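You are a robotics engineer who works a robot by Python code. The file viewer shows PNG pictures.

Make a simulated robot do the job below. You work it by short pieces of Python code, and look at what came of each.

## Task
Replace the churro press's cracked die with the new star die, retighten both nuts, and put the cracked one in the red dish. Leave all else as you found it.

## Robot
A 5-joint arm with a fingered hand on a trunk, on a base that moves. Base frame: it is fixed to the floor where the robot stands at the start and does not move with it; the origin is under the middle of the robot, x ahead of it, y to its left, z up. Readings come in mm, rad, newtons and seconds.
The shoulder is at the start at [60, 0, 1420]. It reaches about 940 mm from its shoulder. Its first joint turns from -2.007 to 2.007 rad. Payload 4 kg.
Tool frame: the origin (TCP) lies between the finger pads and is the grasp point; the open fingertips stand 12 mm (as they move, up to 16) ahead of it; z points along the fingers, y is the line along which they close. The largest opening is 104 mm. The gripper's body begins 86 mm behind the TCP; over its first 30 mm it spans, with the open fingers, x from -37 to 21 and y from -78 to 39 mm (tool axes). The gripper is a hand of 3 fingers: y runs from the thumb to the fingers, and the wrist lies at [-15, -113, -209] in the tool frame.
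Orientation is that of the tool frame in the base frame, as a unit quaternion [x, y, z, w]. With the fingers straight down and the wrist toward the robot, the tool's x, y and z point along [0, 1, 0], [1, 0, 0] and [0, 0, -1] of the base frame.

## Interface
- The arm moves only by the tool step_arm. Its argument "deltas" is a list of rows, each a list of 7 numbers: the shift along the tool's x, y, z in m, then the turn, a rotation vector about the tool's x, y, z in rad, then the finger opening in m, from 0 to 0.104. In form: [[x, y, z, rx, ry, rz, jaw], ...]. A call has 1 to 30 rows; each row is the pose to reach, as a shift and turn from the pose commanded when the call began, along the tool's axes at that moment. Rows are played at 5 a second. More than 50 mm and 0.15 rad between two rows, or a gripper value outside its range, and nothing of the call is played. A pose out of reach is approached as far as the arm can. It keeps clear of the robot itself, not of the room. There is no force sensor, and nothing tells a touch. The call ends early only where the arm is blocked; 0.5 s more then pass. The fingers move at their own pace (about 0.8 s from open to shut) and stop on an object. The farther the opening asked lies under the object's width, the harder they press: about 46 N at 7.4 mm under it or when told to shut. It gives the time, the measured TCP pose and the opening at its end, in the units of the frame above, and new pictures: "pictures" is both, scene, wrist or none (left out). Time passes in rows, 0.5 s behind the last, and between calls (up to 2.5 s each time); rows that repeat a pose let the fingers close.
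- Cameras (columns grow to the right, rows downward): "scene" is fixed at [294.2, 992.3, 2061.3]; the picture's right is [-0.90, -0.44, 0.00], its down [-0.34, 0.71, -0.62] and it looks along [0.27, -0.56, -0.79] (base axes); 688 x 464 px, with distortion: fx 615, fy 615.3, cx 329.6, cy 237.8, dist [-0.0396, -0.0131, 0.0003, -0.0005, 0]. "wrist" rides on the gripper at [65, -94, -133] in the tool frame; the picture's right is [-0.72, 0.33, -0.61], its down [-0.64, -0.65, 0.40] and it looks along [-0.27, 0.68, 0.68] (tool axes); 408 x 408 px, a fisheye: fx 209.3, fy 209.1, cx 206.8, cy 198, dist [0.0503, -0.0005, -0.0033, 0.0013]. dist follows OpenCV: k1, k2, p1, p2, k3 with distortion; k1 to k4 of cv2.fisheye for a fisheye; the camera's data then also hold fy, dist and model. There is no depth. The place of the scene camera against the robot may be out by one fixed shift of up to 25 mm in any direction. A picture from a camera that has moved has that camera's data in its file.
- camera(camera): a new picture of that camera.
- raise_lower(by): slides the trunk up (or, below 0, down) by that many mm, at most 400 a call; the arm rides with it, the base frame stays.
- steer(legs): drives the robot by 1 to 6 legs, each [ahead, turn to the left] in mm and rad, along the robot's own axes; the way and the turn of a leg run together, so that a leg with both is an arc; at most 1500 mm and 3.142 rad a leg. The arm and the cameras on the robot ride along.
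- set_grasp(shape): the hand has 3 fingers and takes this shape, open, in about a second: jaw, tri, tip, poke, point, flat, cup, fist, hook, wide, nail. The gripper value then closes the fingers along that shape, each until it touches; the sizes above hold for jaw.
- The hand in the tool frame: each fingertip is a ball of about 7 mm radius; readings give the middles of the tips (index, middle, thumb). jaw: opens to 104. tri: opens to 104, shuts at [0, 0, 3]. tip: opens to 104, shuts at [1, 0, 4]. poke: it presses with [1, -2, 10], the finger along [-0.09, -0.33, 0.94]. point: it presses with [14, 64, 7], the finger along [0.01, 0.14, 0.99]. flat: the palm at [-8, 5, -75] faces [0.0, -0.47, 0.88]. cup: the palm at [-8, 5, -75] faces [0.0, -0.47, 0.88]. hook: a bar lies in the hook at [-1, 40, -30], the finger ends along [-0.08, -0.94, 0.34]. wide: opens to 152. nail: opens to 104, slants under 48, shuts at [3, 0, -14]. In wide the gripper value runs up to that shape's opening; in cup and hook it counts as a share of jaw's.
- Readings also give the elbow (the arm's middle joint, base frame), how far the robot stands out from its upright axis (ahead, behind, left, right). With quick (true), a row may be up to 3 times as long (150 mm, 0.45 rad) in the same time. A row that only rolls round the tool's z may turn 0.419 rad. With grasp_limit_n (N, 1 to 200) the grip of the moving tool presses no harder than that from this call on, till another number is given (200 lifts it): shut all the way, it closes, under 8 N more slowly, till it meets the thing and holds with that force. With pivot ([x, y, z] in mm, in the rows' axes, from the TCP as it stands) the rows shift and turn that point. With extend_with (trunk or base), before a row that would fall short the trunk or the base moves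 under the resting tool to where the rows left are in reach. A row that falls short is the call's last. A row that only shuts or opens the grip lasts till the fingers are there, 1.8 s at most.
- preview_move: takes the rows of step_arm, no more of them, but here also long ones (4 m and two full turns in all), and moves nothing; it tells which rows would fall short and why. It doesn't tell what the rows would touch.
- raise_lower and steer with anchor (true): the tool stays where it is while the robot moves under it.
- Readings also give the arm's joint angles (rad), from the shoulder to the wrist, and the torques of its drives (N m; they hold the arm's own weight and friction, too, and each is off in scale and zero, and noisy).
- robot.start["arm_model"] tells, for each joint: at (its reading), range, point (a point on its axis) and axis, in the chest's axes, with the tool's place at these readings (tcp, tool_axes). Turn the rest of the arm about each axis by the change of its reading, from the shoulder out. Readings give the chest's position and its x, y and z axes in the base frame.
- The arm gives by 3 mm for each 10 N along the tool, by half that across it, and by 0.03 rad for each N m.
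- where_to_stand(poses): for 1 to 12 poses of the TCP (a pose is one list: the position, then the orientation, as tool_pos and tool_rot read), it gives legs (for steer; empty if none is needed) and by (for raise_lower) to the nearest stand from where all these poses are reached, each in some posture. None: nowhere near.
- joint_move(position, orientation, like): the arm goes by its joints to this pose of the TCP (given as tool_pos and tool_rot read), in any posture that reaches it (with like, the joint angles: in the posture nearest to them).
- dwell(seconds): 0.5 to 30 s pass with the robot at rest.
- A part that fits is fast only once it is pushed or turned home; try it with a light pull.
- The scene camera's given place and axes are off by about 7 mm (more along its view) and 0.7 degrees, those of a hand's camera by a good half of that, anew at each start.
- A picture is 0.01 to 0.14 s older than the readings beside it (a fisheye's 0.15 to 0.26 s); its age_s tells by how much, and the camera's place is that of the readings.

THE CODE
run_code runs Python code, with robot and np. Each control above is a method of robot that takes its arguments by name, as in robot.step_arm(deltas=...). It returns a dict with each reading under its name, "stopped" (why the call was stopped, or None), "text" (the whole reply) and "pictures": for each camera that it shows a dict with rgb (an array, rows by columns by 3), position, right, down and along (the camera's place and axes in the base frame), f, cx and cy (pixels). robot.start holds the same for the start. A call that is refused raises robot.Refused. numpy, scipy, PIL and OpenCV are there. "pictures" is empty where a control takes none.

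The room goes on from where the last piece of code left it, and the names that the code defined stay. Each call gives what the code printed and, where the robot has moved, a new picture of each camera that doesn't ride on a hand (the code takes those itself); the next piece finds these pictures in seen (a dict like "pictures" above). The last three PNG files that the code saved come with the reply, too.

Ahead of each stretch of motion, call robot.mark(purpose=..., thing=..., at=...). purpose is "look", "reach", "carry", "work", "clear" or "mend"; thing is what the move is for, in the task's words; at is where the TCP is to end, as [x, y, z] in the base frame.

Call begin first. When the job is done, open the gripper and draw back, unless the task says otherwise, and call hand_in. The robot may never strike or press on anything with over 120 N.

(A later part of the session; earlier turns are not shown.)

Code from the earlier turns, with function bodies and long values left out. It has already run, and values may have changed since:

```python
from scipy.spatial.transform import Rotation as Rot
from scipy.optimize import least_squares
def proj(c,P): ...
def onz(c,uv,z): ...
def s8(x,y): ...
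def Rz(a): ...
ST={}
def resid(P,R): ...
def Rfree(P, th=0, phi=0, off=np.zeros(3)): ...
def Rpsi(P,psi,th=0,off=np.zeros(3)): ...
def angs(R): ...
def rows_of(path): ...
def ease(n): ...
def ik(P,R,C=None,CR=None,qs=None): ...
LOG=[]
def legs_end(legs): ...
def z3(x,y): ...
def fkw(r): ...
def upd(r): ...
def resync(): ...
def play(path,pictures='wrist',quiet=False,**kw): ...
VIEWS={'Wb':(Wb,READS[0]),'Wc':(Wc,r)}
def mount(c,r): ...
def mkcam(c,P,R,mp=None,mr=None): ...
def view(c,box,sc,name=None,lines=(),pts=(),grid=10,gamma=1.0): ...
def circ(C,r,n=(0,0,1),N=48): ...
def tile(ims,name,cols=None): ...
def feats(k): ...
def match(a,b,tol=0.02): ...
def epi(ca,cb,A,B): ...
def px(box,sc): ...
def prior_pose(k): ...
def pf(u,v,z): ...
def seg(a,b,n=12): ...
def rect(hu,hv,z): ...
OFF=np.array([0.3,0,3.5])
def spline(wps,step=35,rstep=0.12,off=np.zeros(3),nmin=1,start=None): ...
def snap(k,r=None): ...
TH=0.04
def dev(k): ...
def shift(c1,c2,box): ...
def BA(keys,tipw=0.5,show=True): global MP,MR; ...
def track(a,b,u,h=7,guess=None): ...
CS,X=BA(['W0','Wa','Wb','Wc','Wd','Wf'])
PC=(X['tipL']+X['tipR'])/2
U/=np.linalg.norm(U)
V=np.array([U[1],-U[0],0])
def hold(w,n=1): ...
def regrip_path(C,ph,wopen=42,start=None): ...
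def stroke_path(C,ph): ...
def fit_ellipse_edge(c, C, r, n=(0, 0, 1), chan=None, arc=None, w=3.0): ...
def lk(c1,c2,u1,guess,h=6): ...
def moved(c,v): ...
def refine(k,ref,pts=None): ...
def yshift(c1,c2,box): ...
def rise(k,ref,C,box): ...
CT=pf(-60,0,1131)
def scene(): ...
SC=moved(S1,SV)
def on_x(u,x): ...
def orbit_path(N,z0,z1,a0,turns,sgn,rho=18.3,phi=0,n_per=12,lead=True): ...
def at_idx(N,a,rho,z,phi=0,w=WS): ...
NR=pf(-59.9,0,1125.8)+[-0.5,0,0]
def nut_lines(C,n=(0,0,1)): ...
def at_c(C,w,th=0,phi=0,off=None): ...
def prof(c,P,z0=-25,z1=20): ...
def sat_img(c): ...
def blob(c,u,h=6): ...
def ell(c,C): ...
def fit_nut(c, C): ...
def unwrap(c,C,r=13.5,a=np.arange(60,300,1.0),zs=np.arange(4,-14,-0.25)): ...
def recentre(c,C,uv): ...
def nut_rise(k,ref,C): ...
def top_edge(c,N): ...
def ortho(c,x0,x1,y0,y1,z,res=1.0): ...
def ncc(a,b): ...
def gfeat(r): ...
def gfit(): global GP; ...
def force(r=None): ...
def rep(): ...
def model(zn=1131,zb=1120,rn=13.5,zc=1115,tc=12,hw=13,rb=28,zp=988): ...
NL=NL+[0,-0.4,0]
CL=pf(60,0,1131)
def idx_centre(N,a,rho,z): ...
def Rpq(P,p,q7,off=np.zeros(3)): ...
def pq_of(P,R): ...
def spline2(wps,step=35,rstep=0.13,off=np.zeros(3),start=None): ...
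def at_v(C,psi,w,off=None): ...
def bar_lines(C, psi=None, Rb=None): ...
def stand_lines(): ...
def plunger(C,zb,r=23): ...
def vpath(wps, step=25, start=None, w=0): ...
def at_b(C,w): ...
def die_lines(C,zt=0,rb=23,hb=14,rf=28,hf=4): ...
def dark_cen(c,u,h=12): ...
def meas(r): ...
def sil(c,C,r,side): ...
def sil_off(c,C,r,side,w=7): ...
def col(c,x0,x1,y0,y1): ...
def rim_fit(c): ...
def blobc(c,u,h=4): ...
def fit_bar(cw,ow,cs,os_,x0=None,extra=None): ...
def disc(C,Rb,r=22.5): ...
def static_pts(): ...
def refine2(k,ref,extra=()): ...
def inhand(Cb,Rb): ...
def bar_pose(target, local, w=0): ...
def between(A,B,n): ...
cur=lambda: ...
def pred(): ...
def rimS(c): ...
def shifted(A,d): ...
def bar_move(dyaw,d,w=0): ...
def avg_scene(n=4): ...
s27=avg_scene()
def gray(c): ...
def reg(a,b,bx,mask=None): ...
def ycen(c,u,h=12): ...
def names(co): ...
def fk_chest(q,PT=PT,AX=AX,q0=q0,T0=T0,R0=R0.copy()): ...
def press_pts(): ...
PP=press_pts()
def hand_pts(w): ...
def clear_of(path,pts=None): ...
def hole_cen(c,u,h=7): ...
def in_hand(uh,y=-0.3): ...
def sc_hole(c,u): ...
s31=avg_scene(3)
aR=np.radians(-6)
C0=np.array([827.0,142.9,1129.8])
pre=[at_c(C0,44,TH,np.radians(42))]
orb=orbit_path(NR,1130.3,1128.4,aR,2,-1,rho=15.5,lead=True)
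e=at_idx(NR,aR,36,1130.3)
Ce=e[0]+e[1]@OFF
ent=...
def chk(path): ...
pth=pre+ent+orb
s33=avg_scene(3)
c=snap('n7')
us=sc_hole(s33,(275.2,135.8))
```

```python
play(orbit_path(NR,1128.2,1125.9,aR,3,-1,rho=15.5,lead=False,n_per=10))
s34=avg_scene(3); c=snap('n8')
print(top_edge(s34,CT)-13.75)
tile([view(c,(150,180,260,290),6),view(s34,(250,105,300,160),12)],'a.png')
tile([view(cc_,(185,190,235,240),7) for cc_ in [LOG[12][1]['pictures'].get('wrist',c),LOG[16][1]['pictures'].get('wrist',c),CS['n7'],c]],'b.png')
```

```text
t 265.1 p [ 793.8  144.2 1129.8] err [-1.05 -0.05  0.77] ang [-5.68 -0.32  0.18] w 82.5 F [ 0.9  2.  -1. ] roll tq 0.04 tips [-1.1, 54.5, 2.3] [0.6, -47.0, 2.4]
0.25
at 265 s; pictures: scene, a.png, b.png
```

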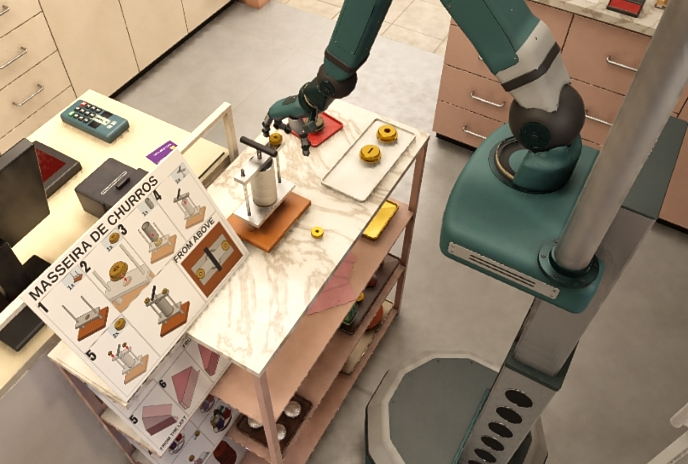

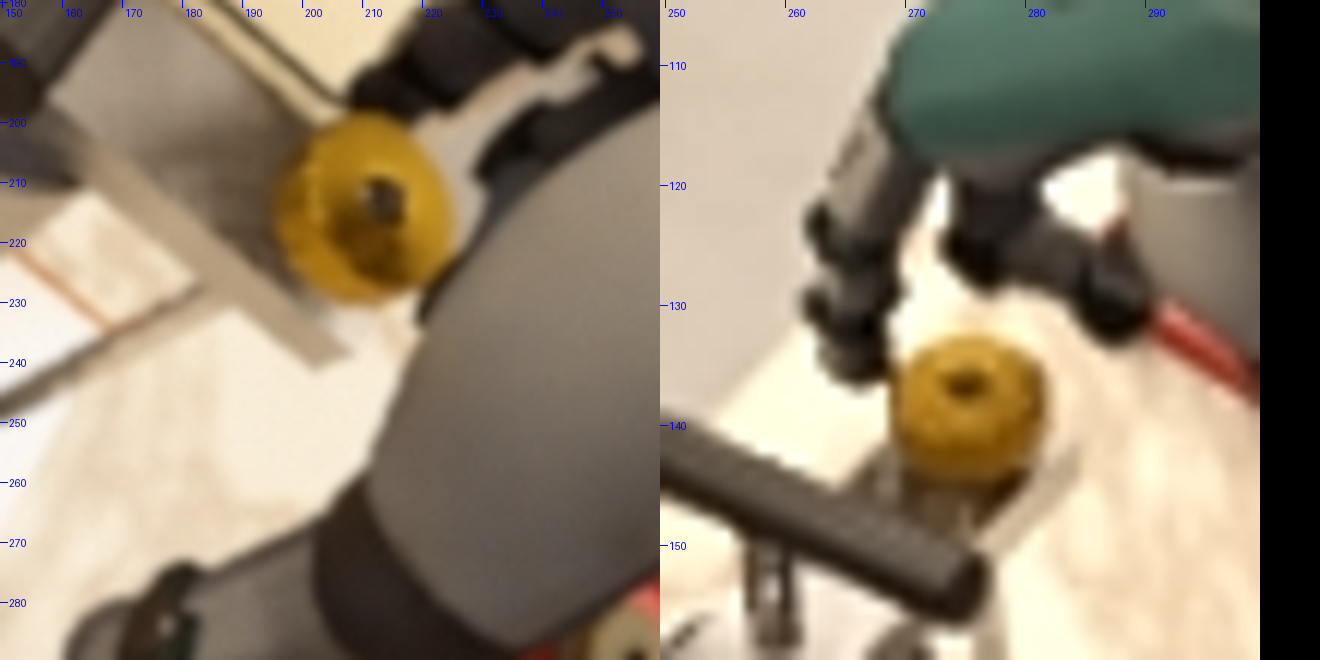

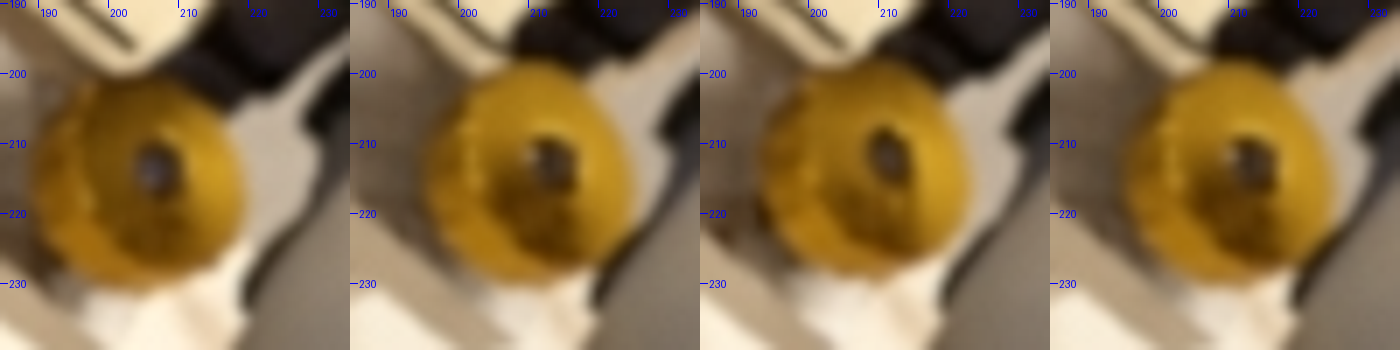

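```python
def top_edge2(c,N):
    zs,o=prof(c,N,0,35); y=o[:,2]; g=np.gradient(y,zs); k=np.argmax(g*(zs>8)); s_=slice(k-12,k+13); w_=np.clip(g[s_]-0.35*g[k],0,None); return float((w_*zs[s_]).sum()/w_.sum())
s34=avg_scene(8)
print('SC',top_edge2(SC,CT),top_edge2(SC,CL),'now',top_edge2(s34,CT),'before',top_edge2(s33,CT),top_edge2(s31,CT))
for i in range(3,20):
    r=LOG[i][1]
    print(i,list(r['pictures'].keys()),end='; ')
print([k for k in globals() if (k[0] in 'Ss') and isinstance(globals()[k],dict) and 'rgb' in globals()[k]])
```

```text
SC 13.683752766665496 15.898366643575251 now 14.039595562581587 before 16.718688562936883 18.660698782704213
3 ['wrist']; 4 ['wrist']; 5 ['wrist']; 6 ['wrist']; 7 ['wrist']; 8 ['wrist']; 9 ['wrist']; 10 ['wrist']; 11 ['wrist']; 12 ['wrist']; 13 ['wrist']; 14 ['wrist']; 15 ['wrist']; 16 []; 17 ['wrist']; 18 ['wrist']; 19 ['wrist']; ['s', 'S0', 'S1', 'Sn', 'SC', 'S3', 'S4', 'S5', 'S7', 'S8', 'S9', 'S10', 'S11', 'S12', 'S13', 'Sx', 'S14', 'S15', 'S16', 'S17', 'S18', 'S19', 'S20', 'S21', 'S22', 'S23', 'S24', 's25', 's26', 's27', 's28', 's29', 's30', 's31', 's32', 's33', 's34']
at 265 s; pictures: none, as the robot has not moved
```

```python
play(orbit_path(NR,1126.0,1125.8,aR,1,-1,rho=15.5,lead=False,n_per=12))
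s35=avg_scene(8); print(top_edge2(s35,CT)-13.68); c=snap('n9')
tile([view(c,(150,180,260,290),6),view(s35,(225,105,300,190),8)],'a.png')
print([(nm,reg(s27,s35,bx)) for nm,bx in dict(handle_near=(266,149,279,159),barL=(233,179,250,187),rim=(261,163,274,174),foot=(252,198,278,210)).items()])
```

```text
t 268.1 p [ 793.5  145.7 1131.1] err [-0.88  0.62  1.48] ang [-5.75 -0.07  0.25] w 83.3 F [ 0.9  1.5 -1.3] roll tq 0.0 tips [-1.1, 62.2, -0.1] [0.6, -47.0, 2.4]
0.9658574847599706
[('handle_near', array([ 1.67, -0.71,  1.01, -5.36])), ('barL', array([ 2.65,  0.05,  0.94, 11.37])), ('rim', array([ 1.88, -0.06,  1.06, -2.74])), ('foot', array([ 1.31, -0.04,  0.93,  7.86]))]
at 268 s; pictures: scene, a.png
```

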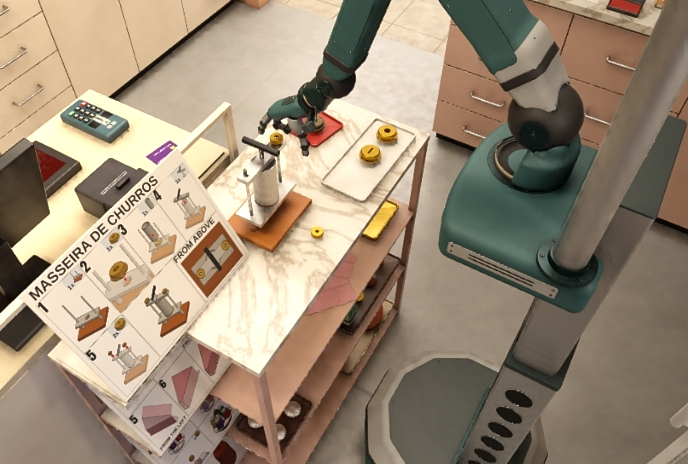

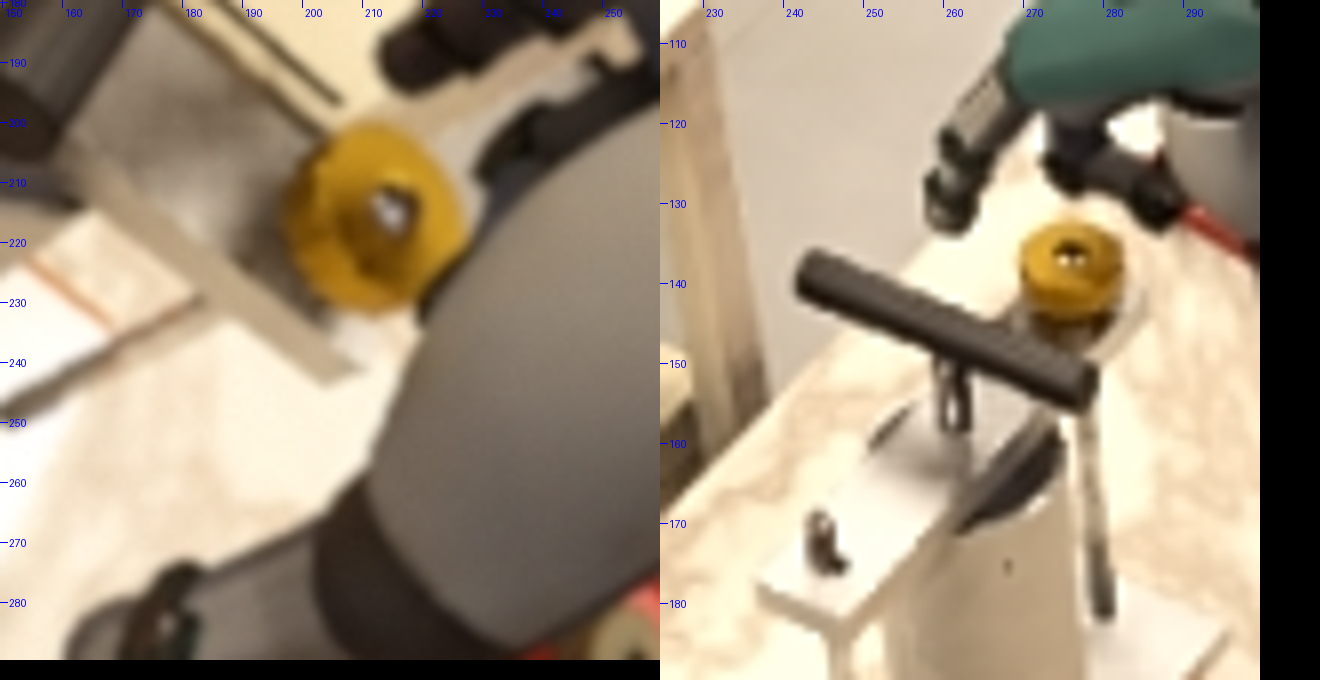

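```python
s36=avg_scene(6)
bb=(215,110,325,260)
tile([view(s34,bb,6),view(s36,bb,6)],'a.png')
for nm,bx in dict(handle_near=(266,149,279,159),barL=(233,179,250,187),foot=(252,198,278,210),plate=(283,180,298,192),rodL=(244,200,254,218),rodR=(275,172,284,185),boardR=(300,195,315,212),boardN=(258,240,278,254),dish=(283,120,300,135)).items():
    print(nm,reg(s27,s34,bx),reg(s27,s35,bx),reg(s27,s36,bx))
r=robot.camera(camera='wrist'); print(r['text'][:900])
```

```text
handle_near [-0.02  0.06  1.04 -8.68] [ 1.67 -0.71  1.01 -5.36] [ 0.   -0.71  0.79 21.7 ]
barL [-0.    0.13  0.87 29.09] [ 2.65  0.05  0.94 11.37] [ 1.01 -0.66  0.84 31.01]
foot [-0.01 -0.12  1.02 -1.22] [ 1.31 -0.04  0.93  7.86] [1.36 0.   0.95 6.1 ]
plate [ -0.     0.02   1.14 -33.16] [-0.   -0.12  1.    0.94] [ 0.12 -0.24  1.02 -4.7 ]
rodL [ 0.01 -0.02  0.97  6.68] [ 12.15 124.3   -0.02 233.39] [  -0.   -106.1    -2.43  713.05]
rodR [-0.01  0.01  1.01 -3.51] [ 0.    0.    0.69 70.55] [ 0.66 -0.52  0.69 70.45]
boardR [ 0.   -0.    0.99 -3.7 ] [ 0.05 -0.14  1.01 -1.79] [ 0.59 -0.89  1.   -3.4 ]
boardN [-0.   -0.03  1.05  4.02] [ 2.83 -0.58  1.06  3.54] [ 0.05 -0.92  0.55 64.02]
dish [-0.34  0.6   0.49 92.29] [-0.81  0.43  0.46 96.74] [ 0.    0.63  0.46 96.77]
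taken
at 268 s; pictures: a.png
```

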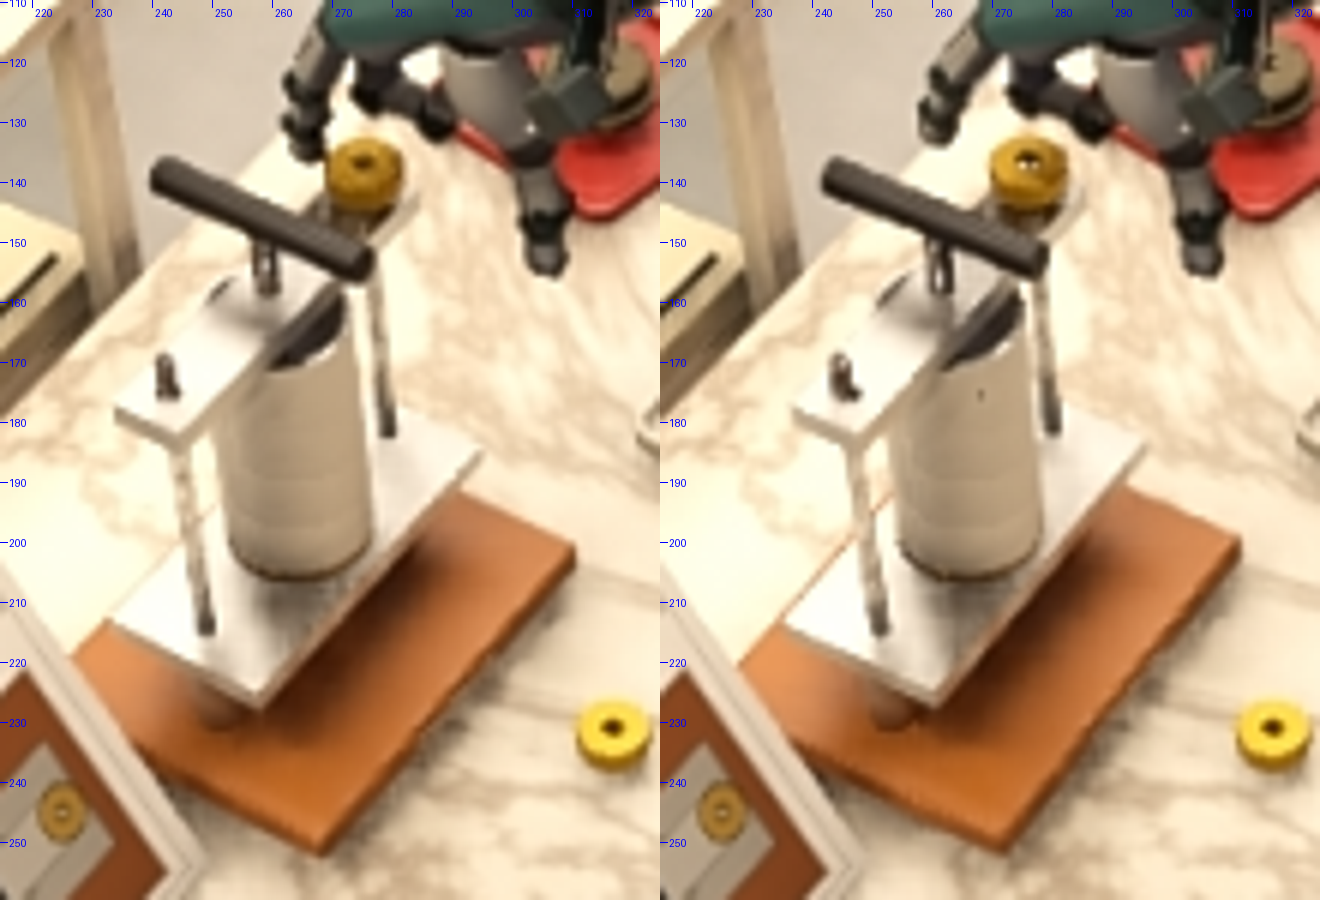

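```python
r=upd(robot.dwell(seconds=1.0)); print(r['text'][:1200]); rep()
s37=avg_scene(8); c=snap('n10')
tile([view(s36,bb,6),view(s37,bb,6)],'a.png')
tile([view(CS['n8'],(60,130,280,330),3),view(c,(60,130,280,330),3)],'b.png')
```

```text
clock: 269.1
tool_pos: [797.2, 144.5, 1130.4]
tool_rot: [0.742, 0.67, 0.002, 0.0]
width: 79.8
shape: tip
fingertips: [[0.0, 48.3, 3.2], [-8.2, -3.2, -47.3], [0.6, -47.0, 2.4]]
joint angles: [0.016, 0.663, 0.0, 2.157, 0.0, -0.33, 0.007]
joint torques: [-0.03, -13.99, 0.11, -2.7, -0.05, 0.47, 0.01]
elbow: [533.2, 154.8, 1664.8]
trunk travel left (down, up): [-933.0, 57.0]
robot x, y, heading: [237.7, 181.5, -0.084]
stands out: [620.0, 286.0, 326.0, 326.0]
chest position: [238.5, 182.6, 1419.7]
chest axes: [[0.9968, -0.08, -0.0006], [0.08, 0.9968, 0.0], [0.0006, -0.0001, 1.0]]
t 269.1 p [ 797.2  144.5 1130.4] err [ 1.75 -0.48  1.18] ang [-5.84 -0.15  0.17] w 79.8 F [ 3.7 -0.3  1.1] roll tq 0.01 tips [0.0, 48.3, 3.2] [0.6, -47.0, 2.4]
at 269 s; pictures: scene, a.png, b.png
```

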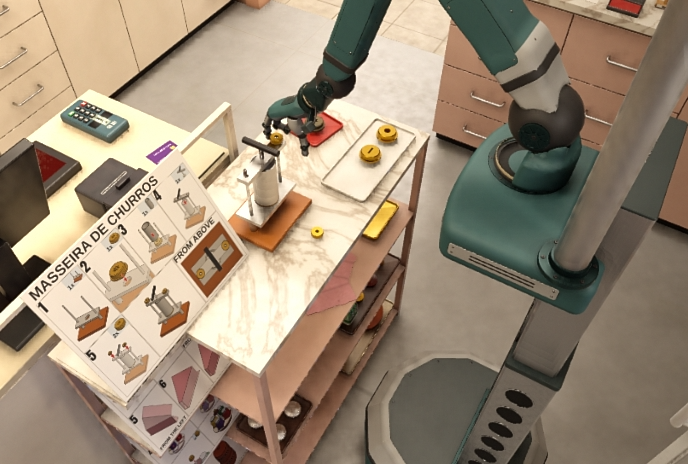

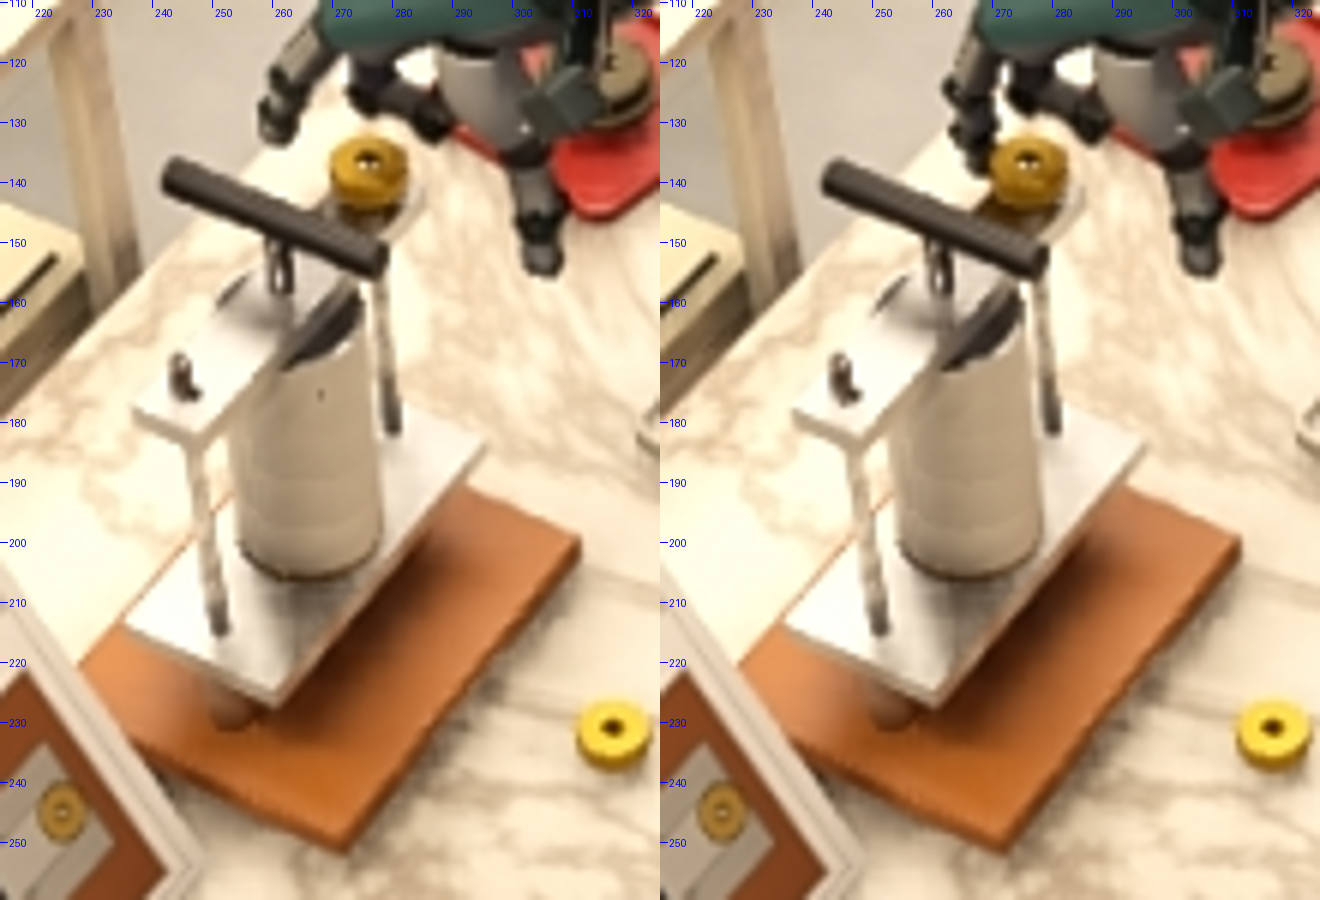

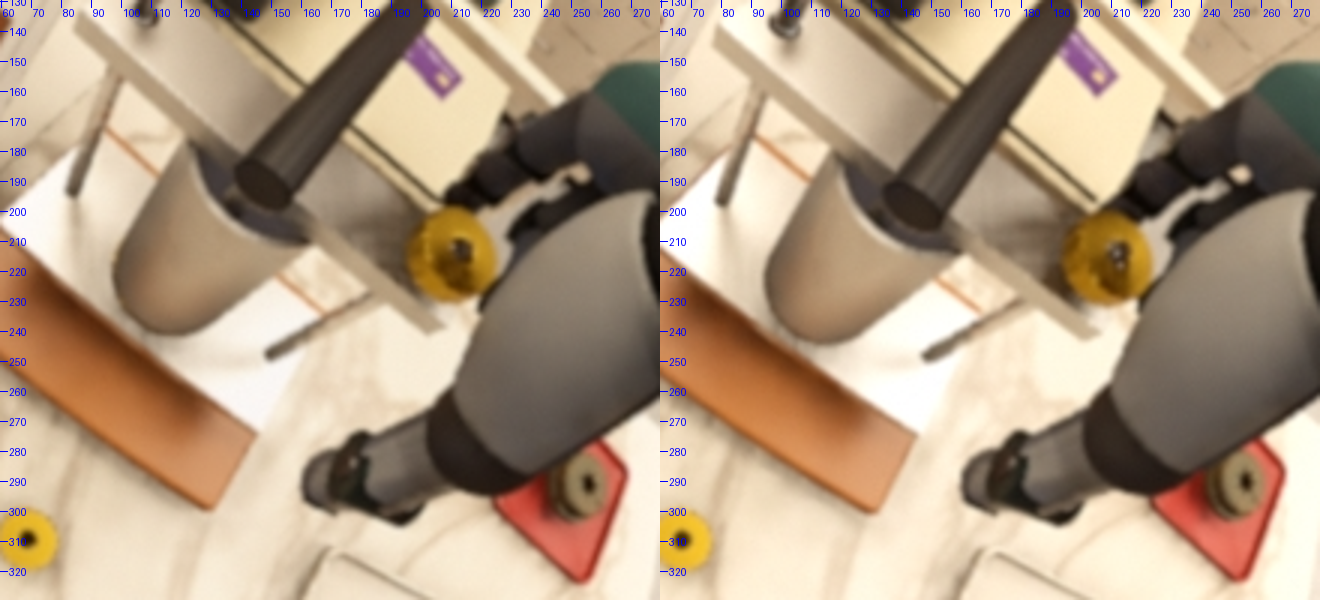

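```python
print(X, PC, U, V)
from scipy.ndimage import map_coordinates, gaussian_filter
def shift2(a,b,u,h=5,init=(0,0)):
    # shift of patch around u in a to b (gradient-robust, colour)
    A=a['rgb'].astype(float); B=b['rgb'].astype(float)
    yy,xx=np.mgrid[-h:h+1,-h:h+1]; xx=xx+u[0]; yy=yy+u[1]
    T=np.stack([map_coordinates(A[...,j],[yy,xx],order=3,prefilter=False) for j in range(3)]); 
    def f(p):
        W=np.stack([map_coordinates(B[...,j],[yy+p[1],xx+p[0]],order=3,prefilter=False) for j in range(3)])
        return ((W-W.mean())/W.std()-(T-T.mean())/T.std()).ravel()
    best=min(((np.sum(f((dx,dy))**2),dx,dy) for dx in np.arange(-2,5.1,0.5)+init[0] for dy in np.arange(-2.5,2.6,0.5)+init[1]))
    o=least_squares(lambda p:f(p-10),np.array(best[1:])+10,diff_step=1e-3); return o.x-10,np.sqrt(np.mean(o.fun**2))
feat={'bL':X['bL'],'bR':X['bR'],'plNL':pf(74,-35,988),'plNR':pf(-74,-35,988),'plFL':pf(74,35,988),'rodLf':pf(60,0,990),'rodRf':pf(-60,0,990),'rodLt':pf(60,0,1130),'foot':pf(12,-25,992),'rim':pf(-5,-26,1103),'barNL':pf(74,-13,1110),'barFL':pf(74,13,1112),'hN':pf(0,-44,1152),'hF':pf(0,44,1152),'nut':pf(-60,0,1128)}
OBS={}
for k,P_ in feat.items():
    u=proj(s34,P_).ravel(); d,e=shift2(s34,s37,u); OBS[k]=(P_,u+d); print(k,u.round(1),d.round(2),round(e,2),(onz(s37,u+d,P_[2])-P_).round(1))
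def rig(p,Q): return (np.array(Q)-np.r_[PC[:2],0])@Rz(p[2]).T+np.r_[PC[:2],0]+[p[0],p[1],0]
ks=['bL','bR','plNL','plNR','plFL','rodLf','rodRf','rodLt']
o=least_squares(lambda p:np.concatenate([proj(s37,rig(p,OBS[k][0])).ravel()-OBS[k][1] for k in ks]),np.zeros(3),loss='soft_l1',f_scale=0.15); PM=o.x; print(PM[:2],np.degrees(PM[2]))
for k in feat: print(k,(OBS[k][1]-proj(s37,rig(PM,OBS[k][0])).ravel()).round(2))
```

```text
{'tipL': array([ 838.86,  261.11, 1134.13]), 'tipR': array([ 826.35,  142.17, 1133.82]), 'footL': array([837.41, 259.68, 993.48]), 'footR': array([826.58, 142.23, 990.51]), 'plL': array([805.97, 279.76, 989.54]), 'plR': array([789.75, 130.5 , 987.03]), 'bL': array([774.94, 296.19, 933.01]), 'bR': array([755.64, 121.06, 936.27]), 'hN': array([ 790.01,  205.83, 1151.68]), 'hF': array([ 873.77,  197.56, 1152.91]), 'sheet': array([814.71, 315.32, 922.45]), 'star': array([701.39,  -0.3 , 949.98])} [832.61 201.64   0.  ] [0.1  0.99 0.  ] [ 0.99 -0.1   0.  ]
bL [267.9 250.6] [ 2.87 -0.46] 0.22 [-5.2 -4.   0. ]
bR [310.4 200.5] [ 0.8  -1.28] 0.07 [ 0.1 -4.5  0. ]
plNL [257.9 225.5] [ 2.3  -0.11] 0.11 [-4.5 -2.5  0. ]
plNR [294.9 184.3] [ 0.27 -0.38] 0.17 [-0.  -1.4  0. ]
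plFL [233.  212.8] [1.92 0.44] 0.18 [-4.6 -0.8  0. ]
rodLf [249.  214.5] [ 2.31 -0.08] 0.17 [-4.6 -2.5  0. ]
rodRf [279.3 181.6] [ 0.72 -0.69] 0.32 [-0.4 -2.7  0. ]
rodLt [242.2 171.2] [2.65 0.34] 0.25 [-5.5 -1.6  0. ]
foot [270.2 204.8] [1.51 0.31] 0.16 [-3.6 -0.7  0. ]
rim [271.3 166.2] [1.7  0.31] 0.28 [-3.8 -0.8  0. ]
barNL [244.2 184.4] [2.79 0.39] 0.29 [-5.8 -1.6  0. ]
barFL [234.2 178.9] [2.54 0.13] 0.31 [-5. -2.  0.]
hN [275.3 154.3] [ 1.98 -0.45] 0.25 [-3.1 -3.   0. ]
hF [241.5 138.9] [1.9  0.43] 0.08 [-4.3 -0.6  0. ]
nut [275.4 138.4] [ 0.97 -0.77] 0.2 [-0.7 -3.1  0. ]
[-2.46 -2.06] 1.7976219890425191
bL [-0.05 -0.06]
bR [ 0.01 -0.04]
plNL [-0.25  0.06]
plNR [-0.48  0.53]
plFL [-0.02 -0.02]
rodLf [ 0.23 -0.15]
rodRf [ 0.05 -0.15]
rodLt [0.4  0.27]
foot [-0.2   0.72]
rim [0.08 0.82]
barNL [0.26 0.36]
barFL [ 0.26 -0.13]
hN [0.09 0.21]
hF [0.79 0.3 ]
nut [ 0.25 -0.22]
at 269 s; pictures: none, as the robot has not moved
```

```python
Lm=model(); Lm2=[rig(PM,L) for L in Lm]
b3=(228,128,300,232)
tile([view(s34,b3,9,lines=Lm),view(s37,b3,9,lines=Lm2)],'a.png')
def wavg(k,n=4):
    c=dict(CS[k]); c['rgb']=np.mean([robot.camera(camera='wrist')['pictures']['wrist']['rgb'].astype(float) for _ in range(n)],0).astype(np.uint8); return c
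ca=wavg('n10')
b4=(70,130,230,290)
tile([view(CS['n8'],b4,4,lines=Lm),view(ca,b4,4,lines=Lm2)],'b.png')
b5=(246,150,286,212)
tile([view(s34,b5,16),view(s37,(248,150,288,212),16)],'c.png')
```

```text
at 269 s; pictures: a.png, b.png, c.png
```

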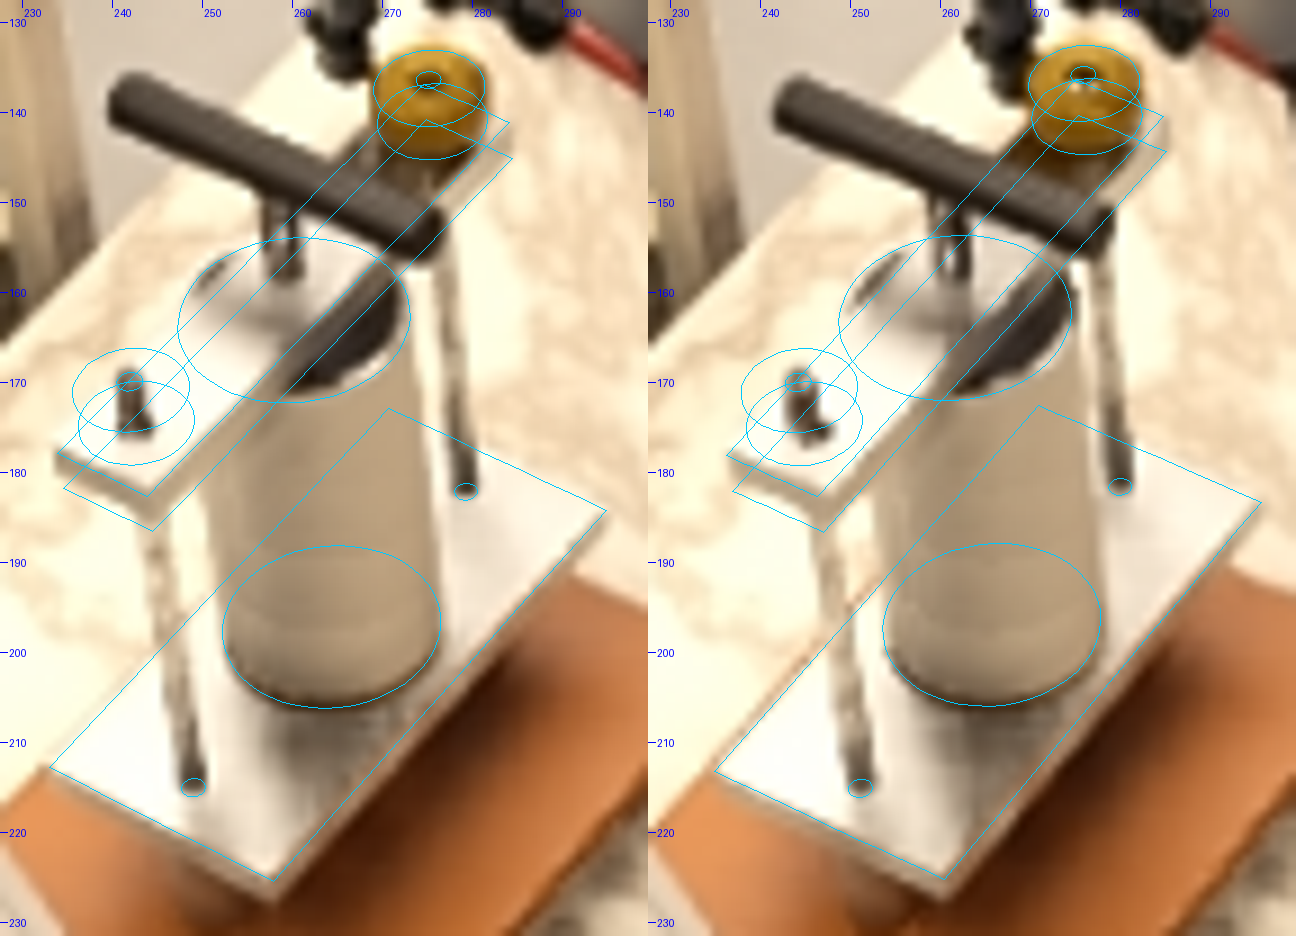

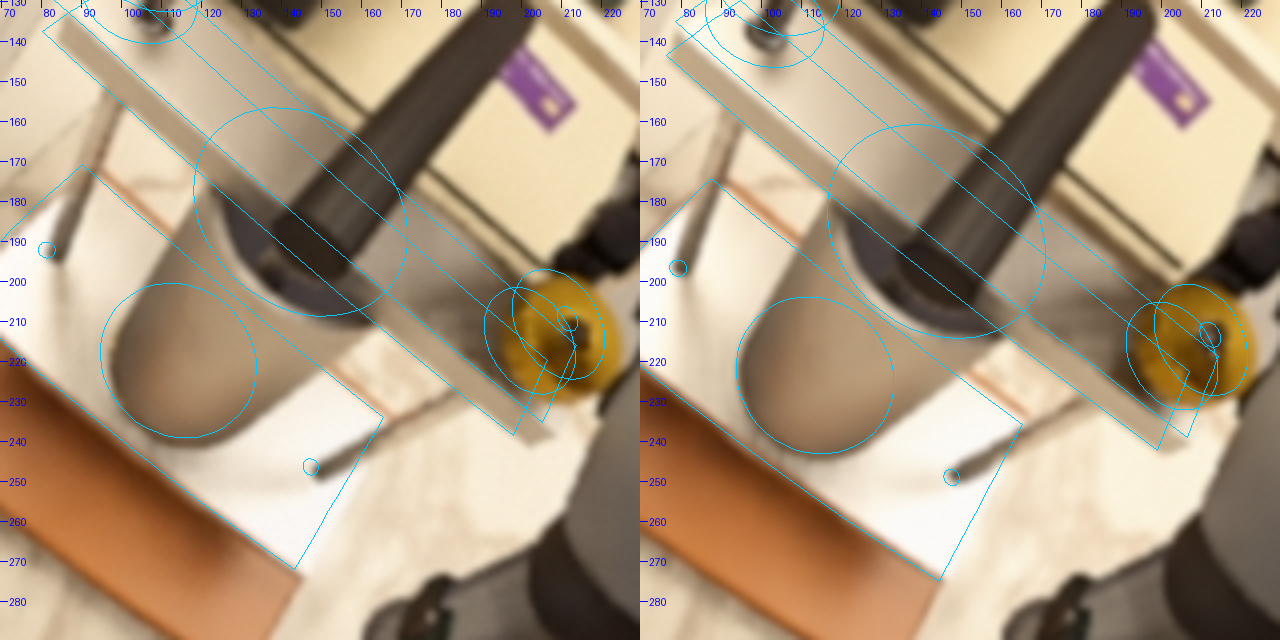

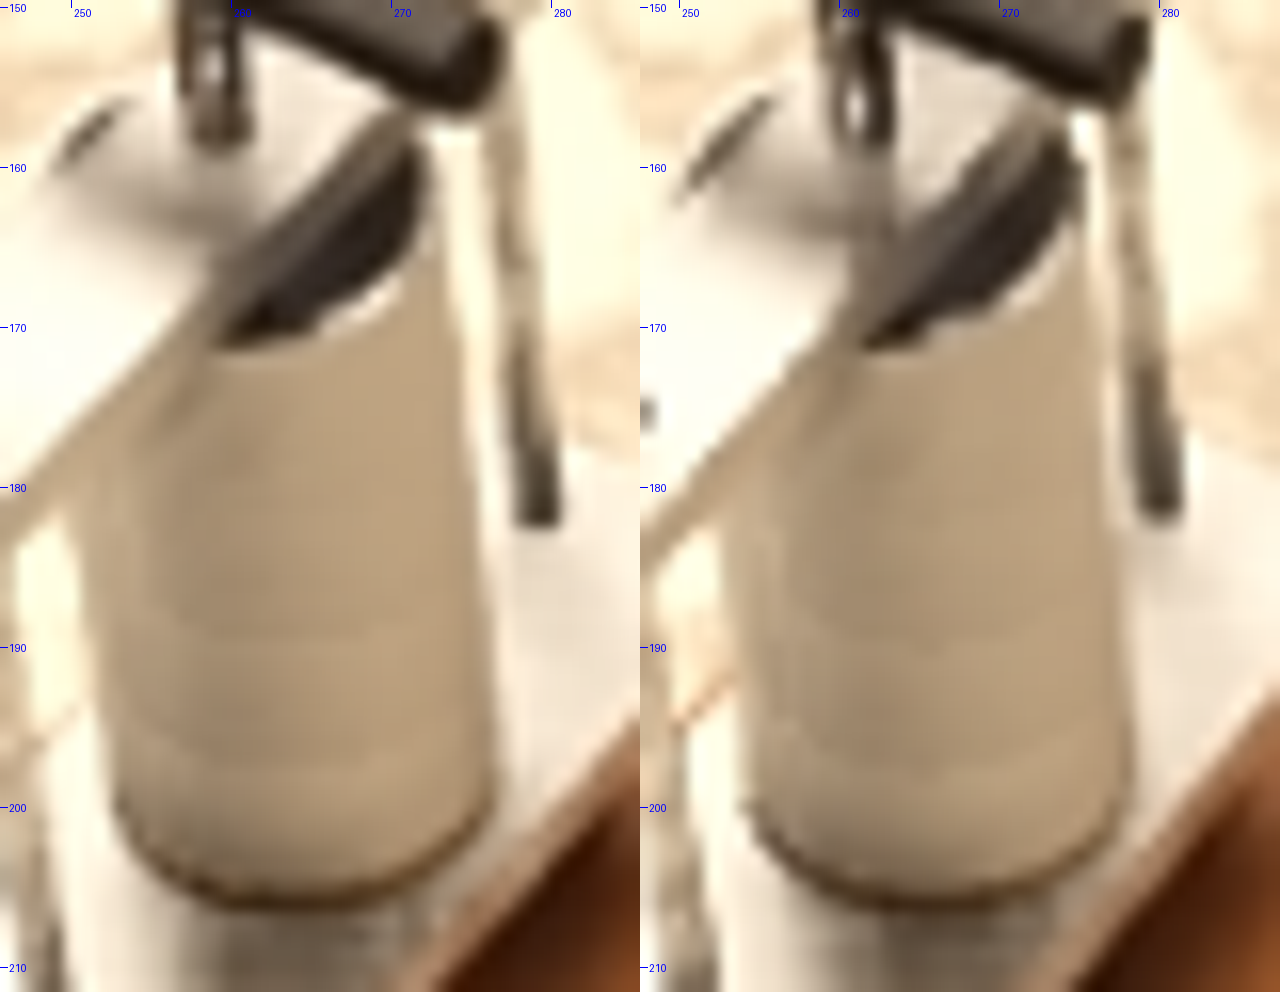

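```python
GEO0=dict(PC=PC.copy(),U=U.copy(),V=V.copy(),NR=NR.copy(),NL=NL.copy(),CT=CT.copy(),CL=CL.copy())
def set_press(p):
    global PC,U,V,NR,NL,CT,CL,PP
    f=lambda Q:(np.array(Q)-GEO0['PC'])@Rz(p[2]).T+GEO0['PC']+[p[0],p[1],0]
    PC=f(GEO0['PC']); U=Rz(p[2])@GEO0['U']; V=Rz(p[2])@GEO0['V']; NR,NL,CT,CL=[f(GEO0[k]) for k in ('NR','NL','CT','CL')]; PP=press_pts()
set_press(PM); print(NR,NL,CT,CL)
CR_=NR+[0,-0.3,0]
e=at_idx(NR,aR,26,1126,w=74); Ce=e[0]+e[1]@OFF
pth=[e]+spline([(CR_+[-4,0.5,0],0.02,np.radians(-6),56),(CR_,TH,np.radians(-12),42)],off=OFF,start=(Ce,0,0,74),step=12,rstep=0.1)
print(len(pth),chk(pth),clear_of(pth,PP[:46]), clear_of([(LOG[5][0]['p'],LOG[5][0]['R'],42)],(PP[:46]-PC)@Rz(-PM[2]).T+GEO0['PC']))
robot.mark(purpose='reach',thing='right nut',at=[float(v) for v in pth[-1][0]])
play(pth+[pth[-1]])
s38=avg_scene(8); snap('n11'); c=wavg('n11')
print(top_edge2(s38,CT)-13.68)
tile([view(c,(160,195,240,275),8,lines=nut_lines(CT)+[circ(CT+[0,0,2.8],3)]),view(s38,(250,105,300,160),12,lines=nut_lines(CT))],'a.png')
```

```text
[ 825.25  139.83 1125.8 ] [ 834.05  258.91 1125.8 ] [ 825.74  139.74 1131.  ] [ 834.55  259.42 1131.  ]
5 (10.4, 0.113) [49. 46. 40. 33. 30.] [26.]
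t 270.9 p [ 824.5  139.8 1129.4] err [-0.87 -0.15  0.48] ang [ 11.75   2.44 -11.75] w 42.7 F [0.1 0.8 0.2] roll tq 0.08 tips [0.5, 24.1, 3.6] [0.2, -28.5, 3.2]
-0.3211277975870832
at 271 s; pictures: scene, a.png
```

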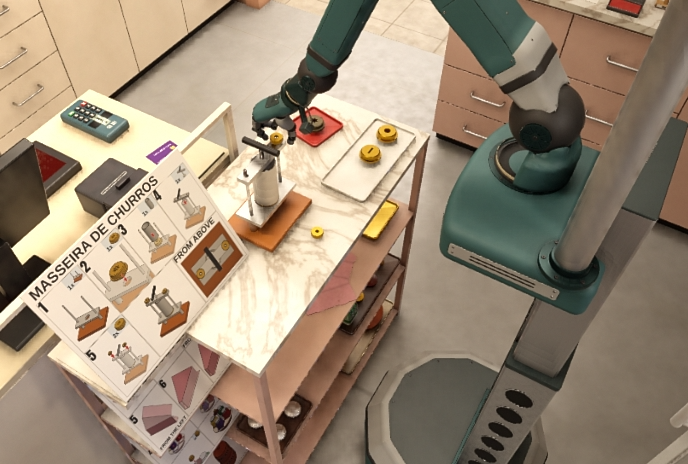

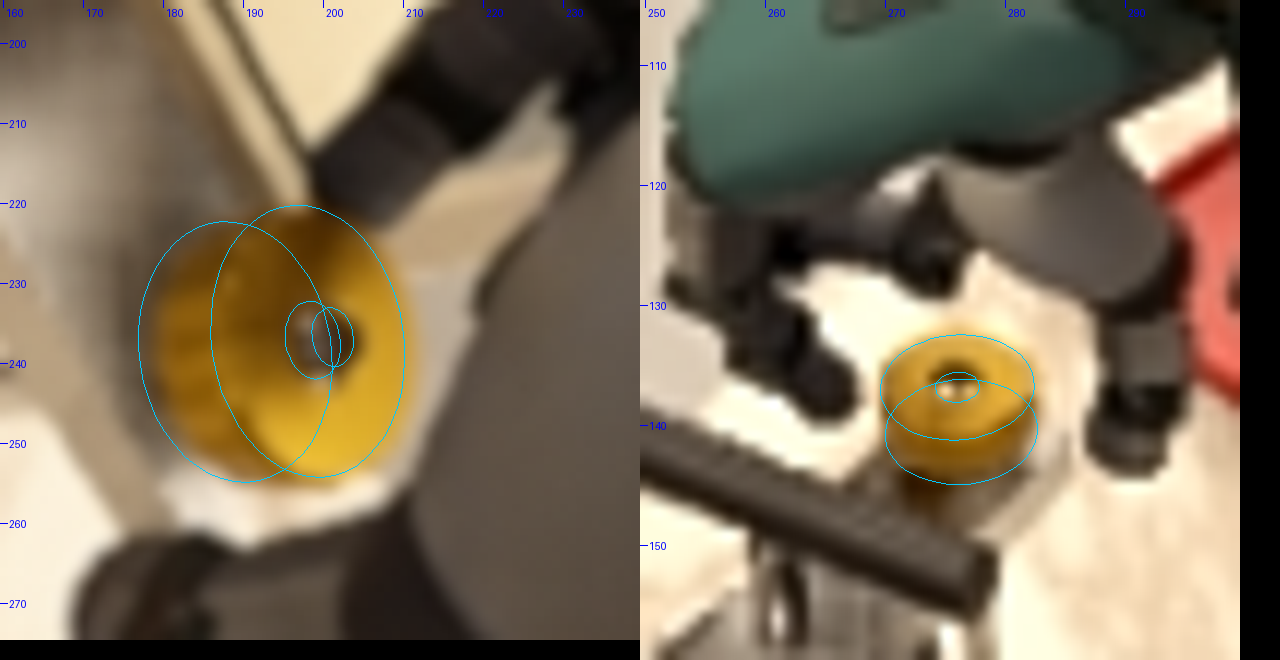

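```python
CR_=NR+[0,-0.6,0.2]
robot.mark(purpose='work',thing='right nut',at=[float(v) for v in at_c(CR_,0,TH,np.radians(42))[0]])
play([at_c(CR_,0,TH,np.radians(-12))],grasp_limit_n=20,pictures='wrist'); c1=snap('n12')
play(stroke_path(CR_,np.radians(16)))
c=snap('n13'); s39=avg_scene(6)
print(ST['r']['joint torques'])
def press_fit(s,ref=None):
    ob={}
    for k in ['bL','bR','plFL','rodLf']:
        P_=feat[k]; u=proj(s34,P_).ravel(); d,e=shift2(s34,s,u); ob[k]=(P_,u+d)
    def rg(p,Q): return (np.array(Q)-GEO0['PC'])@Rz(p[2]).T+GEO0['PC']+[p[0],p[1],0]
    o=least_squares(lambda p:np.concatenate([proj(s,rg(p,v[0])).ravel()-v[1] for v in ob.values()]),np.zeros(3),loss='soft_l1',f_scale=0.15)
    return o.x
for s_ in (s37,s38,s39): p_=press_fit(s_); print(p_[:2],np.degrees(p_[2]))
tile([view(c1,(160,195,240,275),6),view(c,(160,195,240,275),6),view(s39,(250,105,300,160),8)],'a.png')
```

```text
t 272.4 p [ 824.9  139.6 1129.7] err [-0.08  0.05  0.56] ang [ 11.6    2.34 -11.68] w 24.0 F [ 2.8  0.6 -2.4] roll tq 0.09 tips [0.4, 18.2, 3.4] [0.5, -19.0, 2.9]
t 274.4 p [ 824.3  138.  1130.5] err [-0.52 -0.13  1.01] ang [-28.82   2.27  16.3 ] w 24.0 F [-1.3  0.4 -2.8] roll tq 0.1 tips [4.7, 17.5, 3.9] [0.9, -19.0, 2.7]
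[0.16, -18.11, 0.25, -6.4, -0.06, -1.16, 0.1]
[-2.43 -2.27] 1.7701790090523288
[-2.45 -2.24] 1.7471249387112138
[-2.42 -2.27] 1.7829005144624777
at 274 s; pictures: scene, a.png
```

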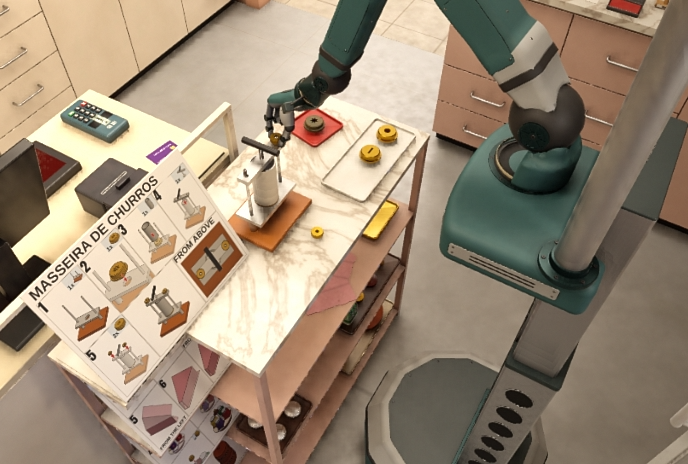

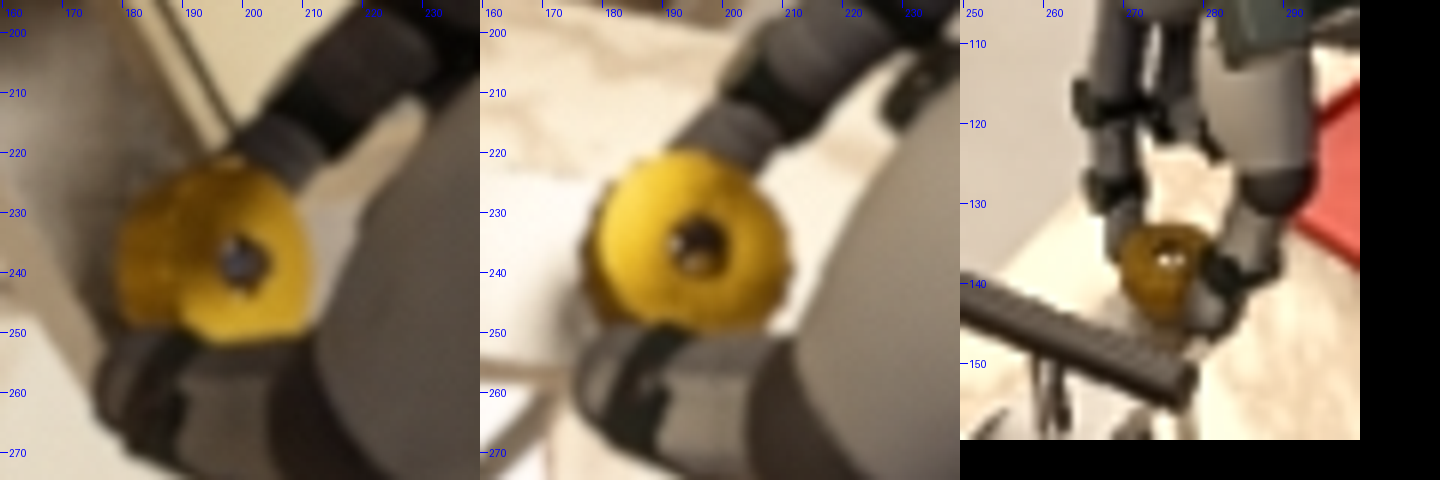

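```python
play(stroke_path(CR_,np.radians(43)))
c=snap('n14'); s40=avg_scene(6)
print(ST['r']['joint torques']); p_=press_fit(s40); print(p_[:2],np.degrees(p_[2]))
tile([view(LOG[4][1]['pictures']['wrist'],(160,195,240,275),6),view(wavg('n14'),(160,195,240,275),6),view(s40,(250,105,300,160),8)],'a.png')
```

```text
t 275.9 p [ 822.6  137.  1127.4] err [-0.91 -0.75 -0.27] ang [-51.88   2.27  42.95] w 23.6 F [-1.3  1.5 -5.1] roll tq 0.26 tips [3.3, 17.5, 3.6] [3.0, -19.1, 3.1]
[0.75, -18.86, 0.62, -5.27, -0.02, -2.05, 0.26]
[-2.45 -2.23] 1.822112890150736
at 276 s; pictures: scene, a.png
```

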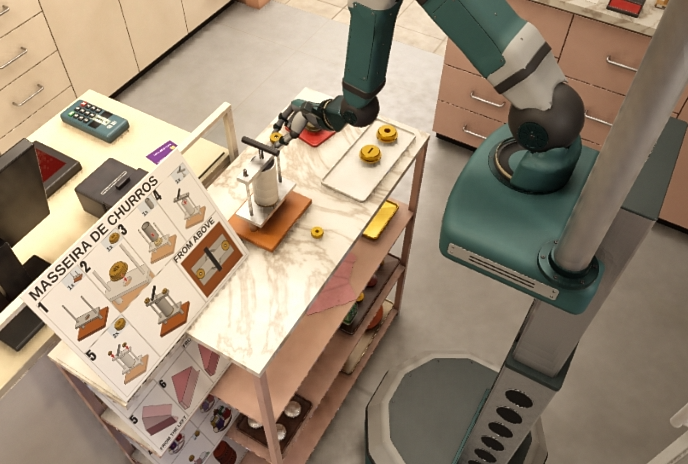

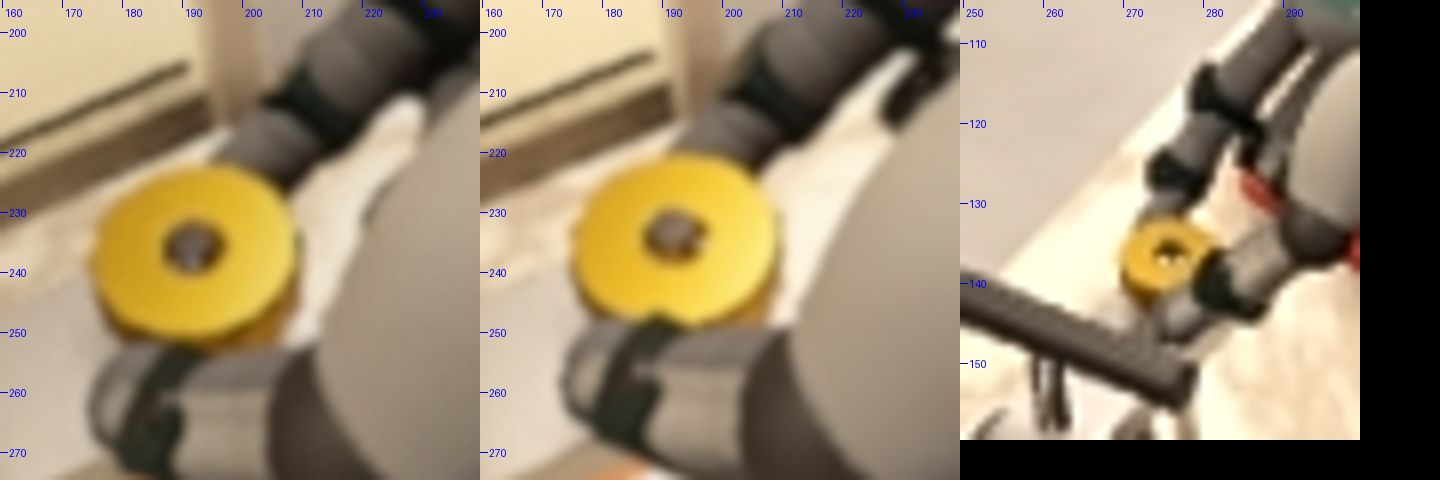

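```python
Cb=NR+[0,-0.3,0]
pth=regrip_path(Cb,np.radians(-12),42)[:-1]
print(len(pth),chk(pth),clear_of(pth,PP[:46]))
play(pth+[pth[-1]])
s41=avg_scene(8); n11a=dict(VIEWS['n11'][0]); snap('n15'); c=wavg('n15')
print(top_edge2(s41,CT)-13.68, top_edge2(s38,CT)-13.68)
tile([view(n11a,(170,210,220,265),12,gamma=0.7),view(c,(170,210,220,265),12,gamma=0.7)],'a.png')
tile([view(s38,(230,115,300,195),9),view(s41,(230,115,300,195),9)],'b.png')
for nm,u in dict(barNL=(246.8,184.5),barFL=(236.7,179),hF=(243.4,139.3),nut=(276,139),foot=(271.7,205)).items(): print(nm,shift2(s38,s41,u,init=(-1.5,0)))
```

```text
16 (0.3, 0.138) [35. 36. 36. 37. 38. 39. 40. 42. 43. 45. 48. 48. 44. 38. 33. 30.]
t 280.3 p [ 824.5  139.8 1129.9] err [-0.39 -0.11  0.97] ang [ 11.62   2.1  -11.78] w 42.5 F [-0.9 -0.5  1.6] roll tq -0.02 tips [0.9, 28.6, 4.9] [0.3, -30.2, 2.5]
-0.5958752696895484 -0.3211277975870832
barNL (array([-0.17, -0.41]), np.float64(0.13747338526922784))
barFL (array([-0.01, -0.47]), np.float64(0.11719339552300728))
hF (array([-0.25, -0.35]), np.float64(0.05618186153022132))
nut (array([0.11, 0.02]), np.float64(0.1217890902874627))
foot (array([-0.14,  0.  ]), np.float64(0.17000676094735898))
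at 280 s; pictures: scene, a.png, b.png
```

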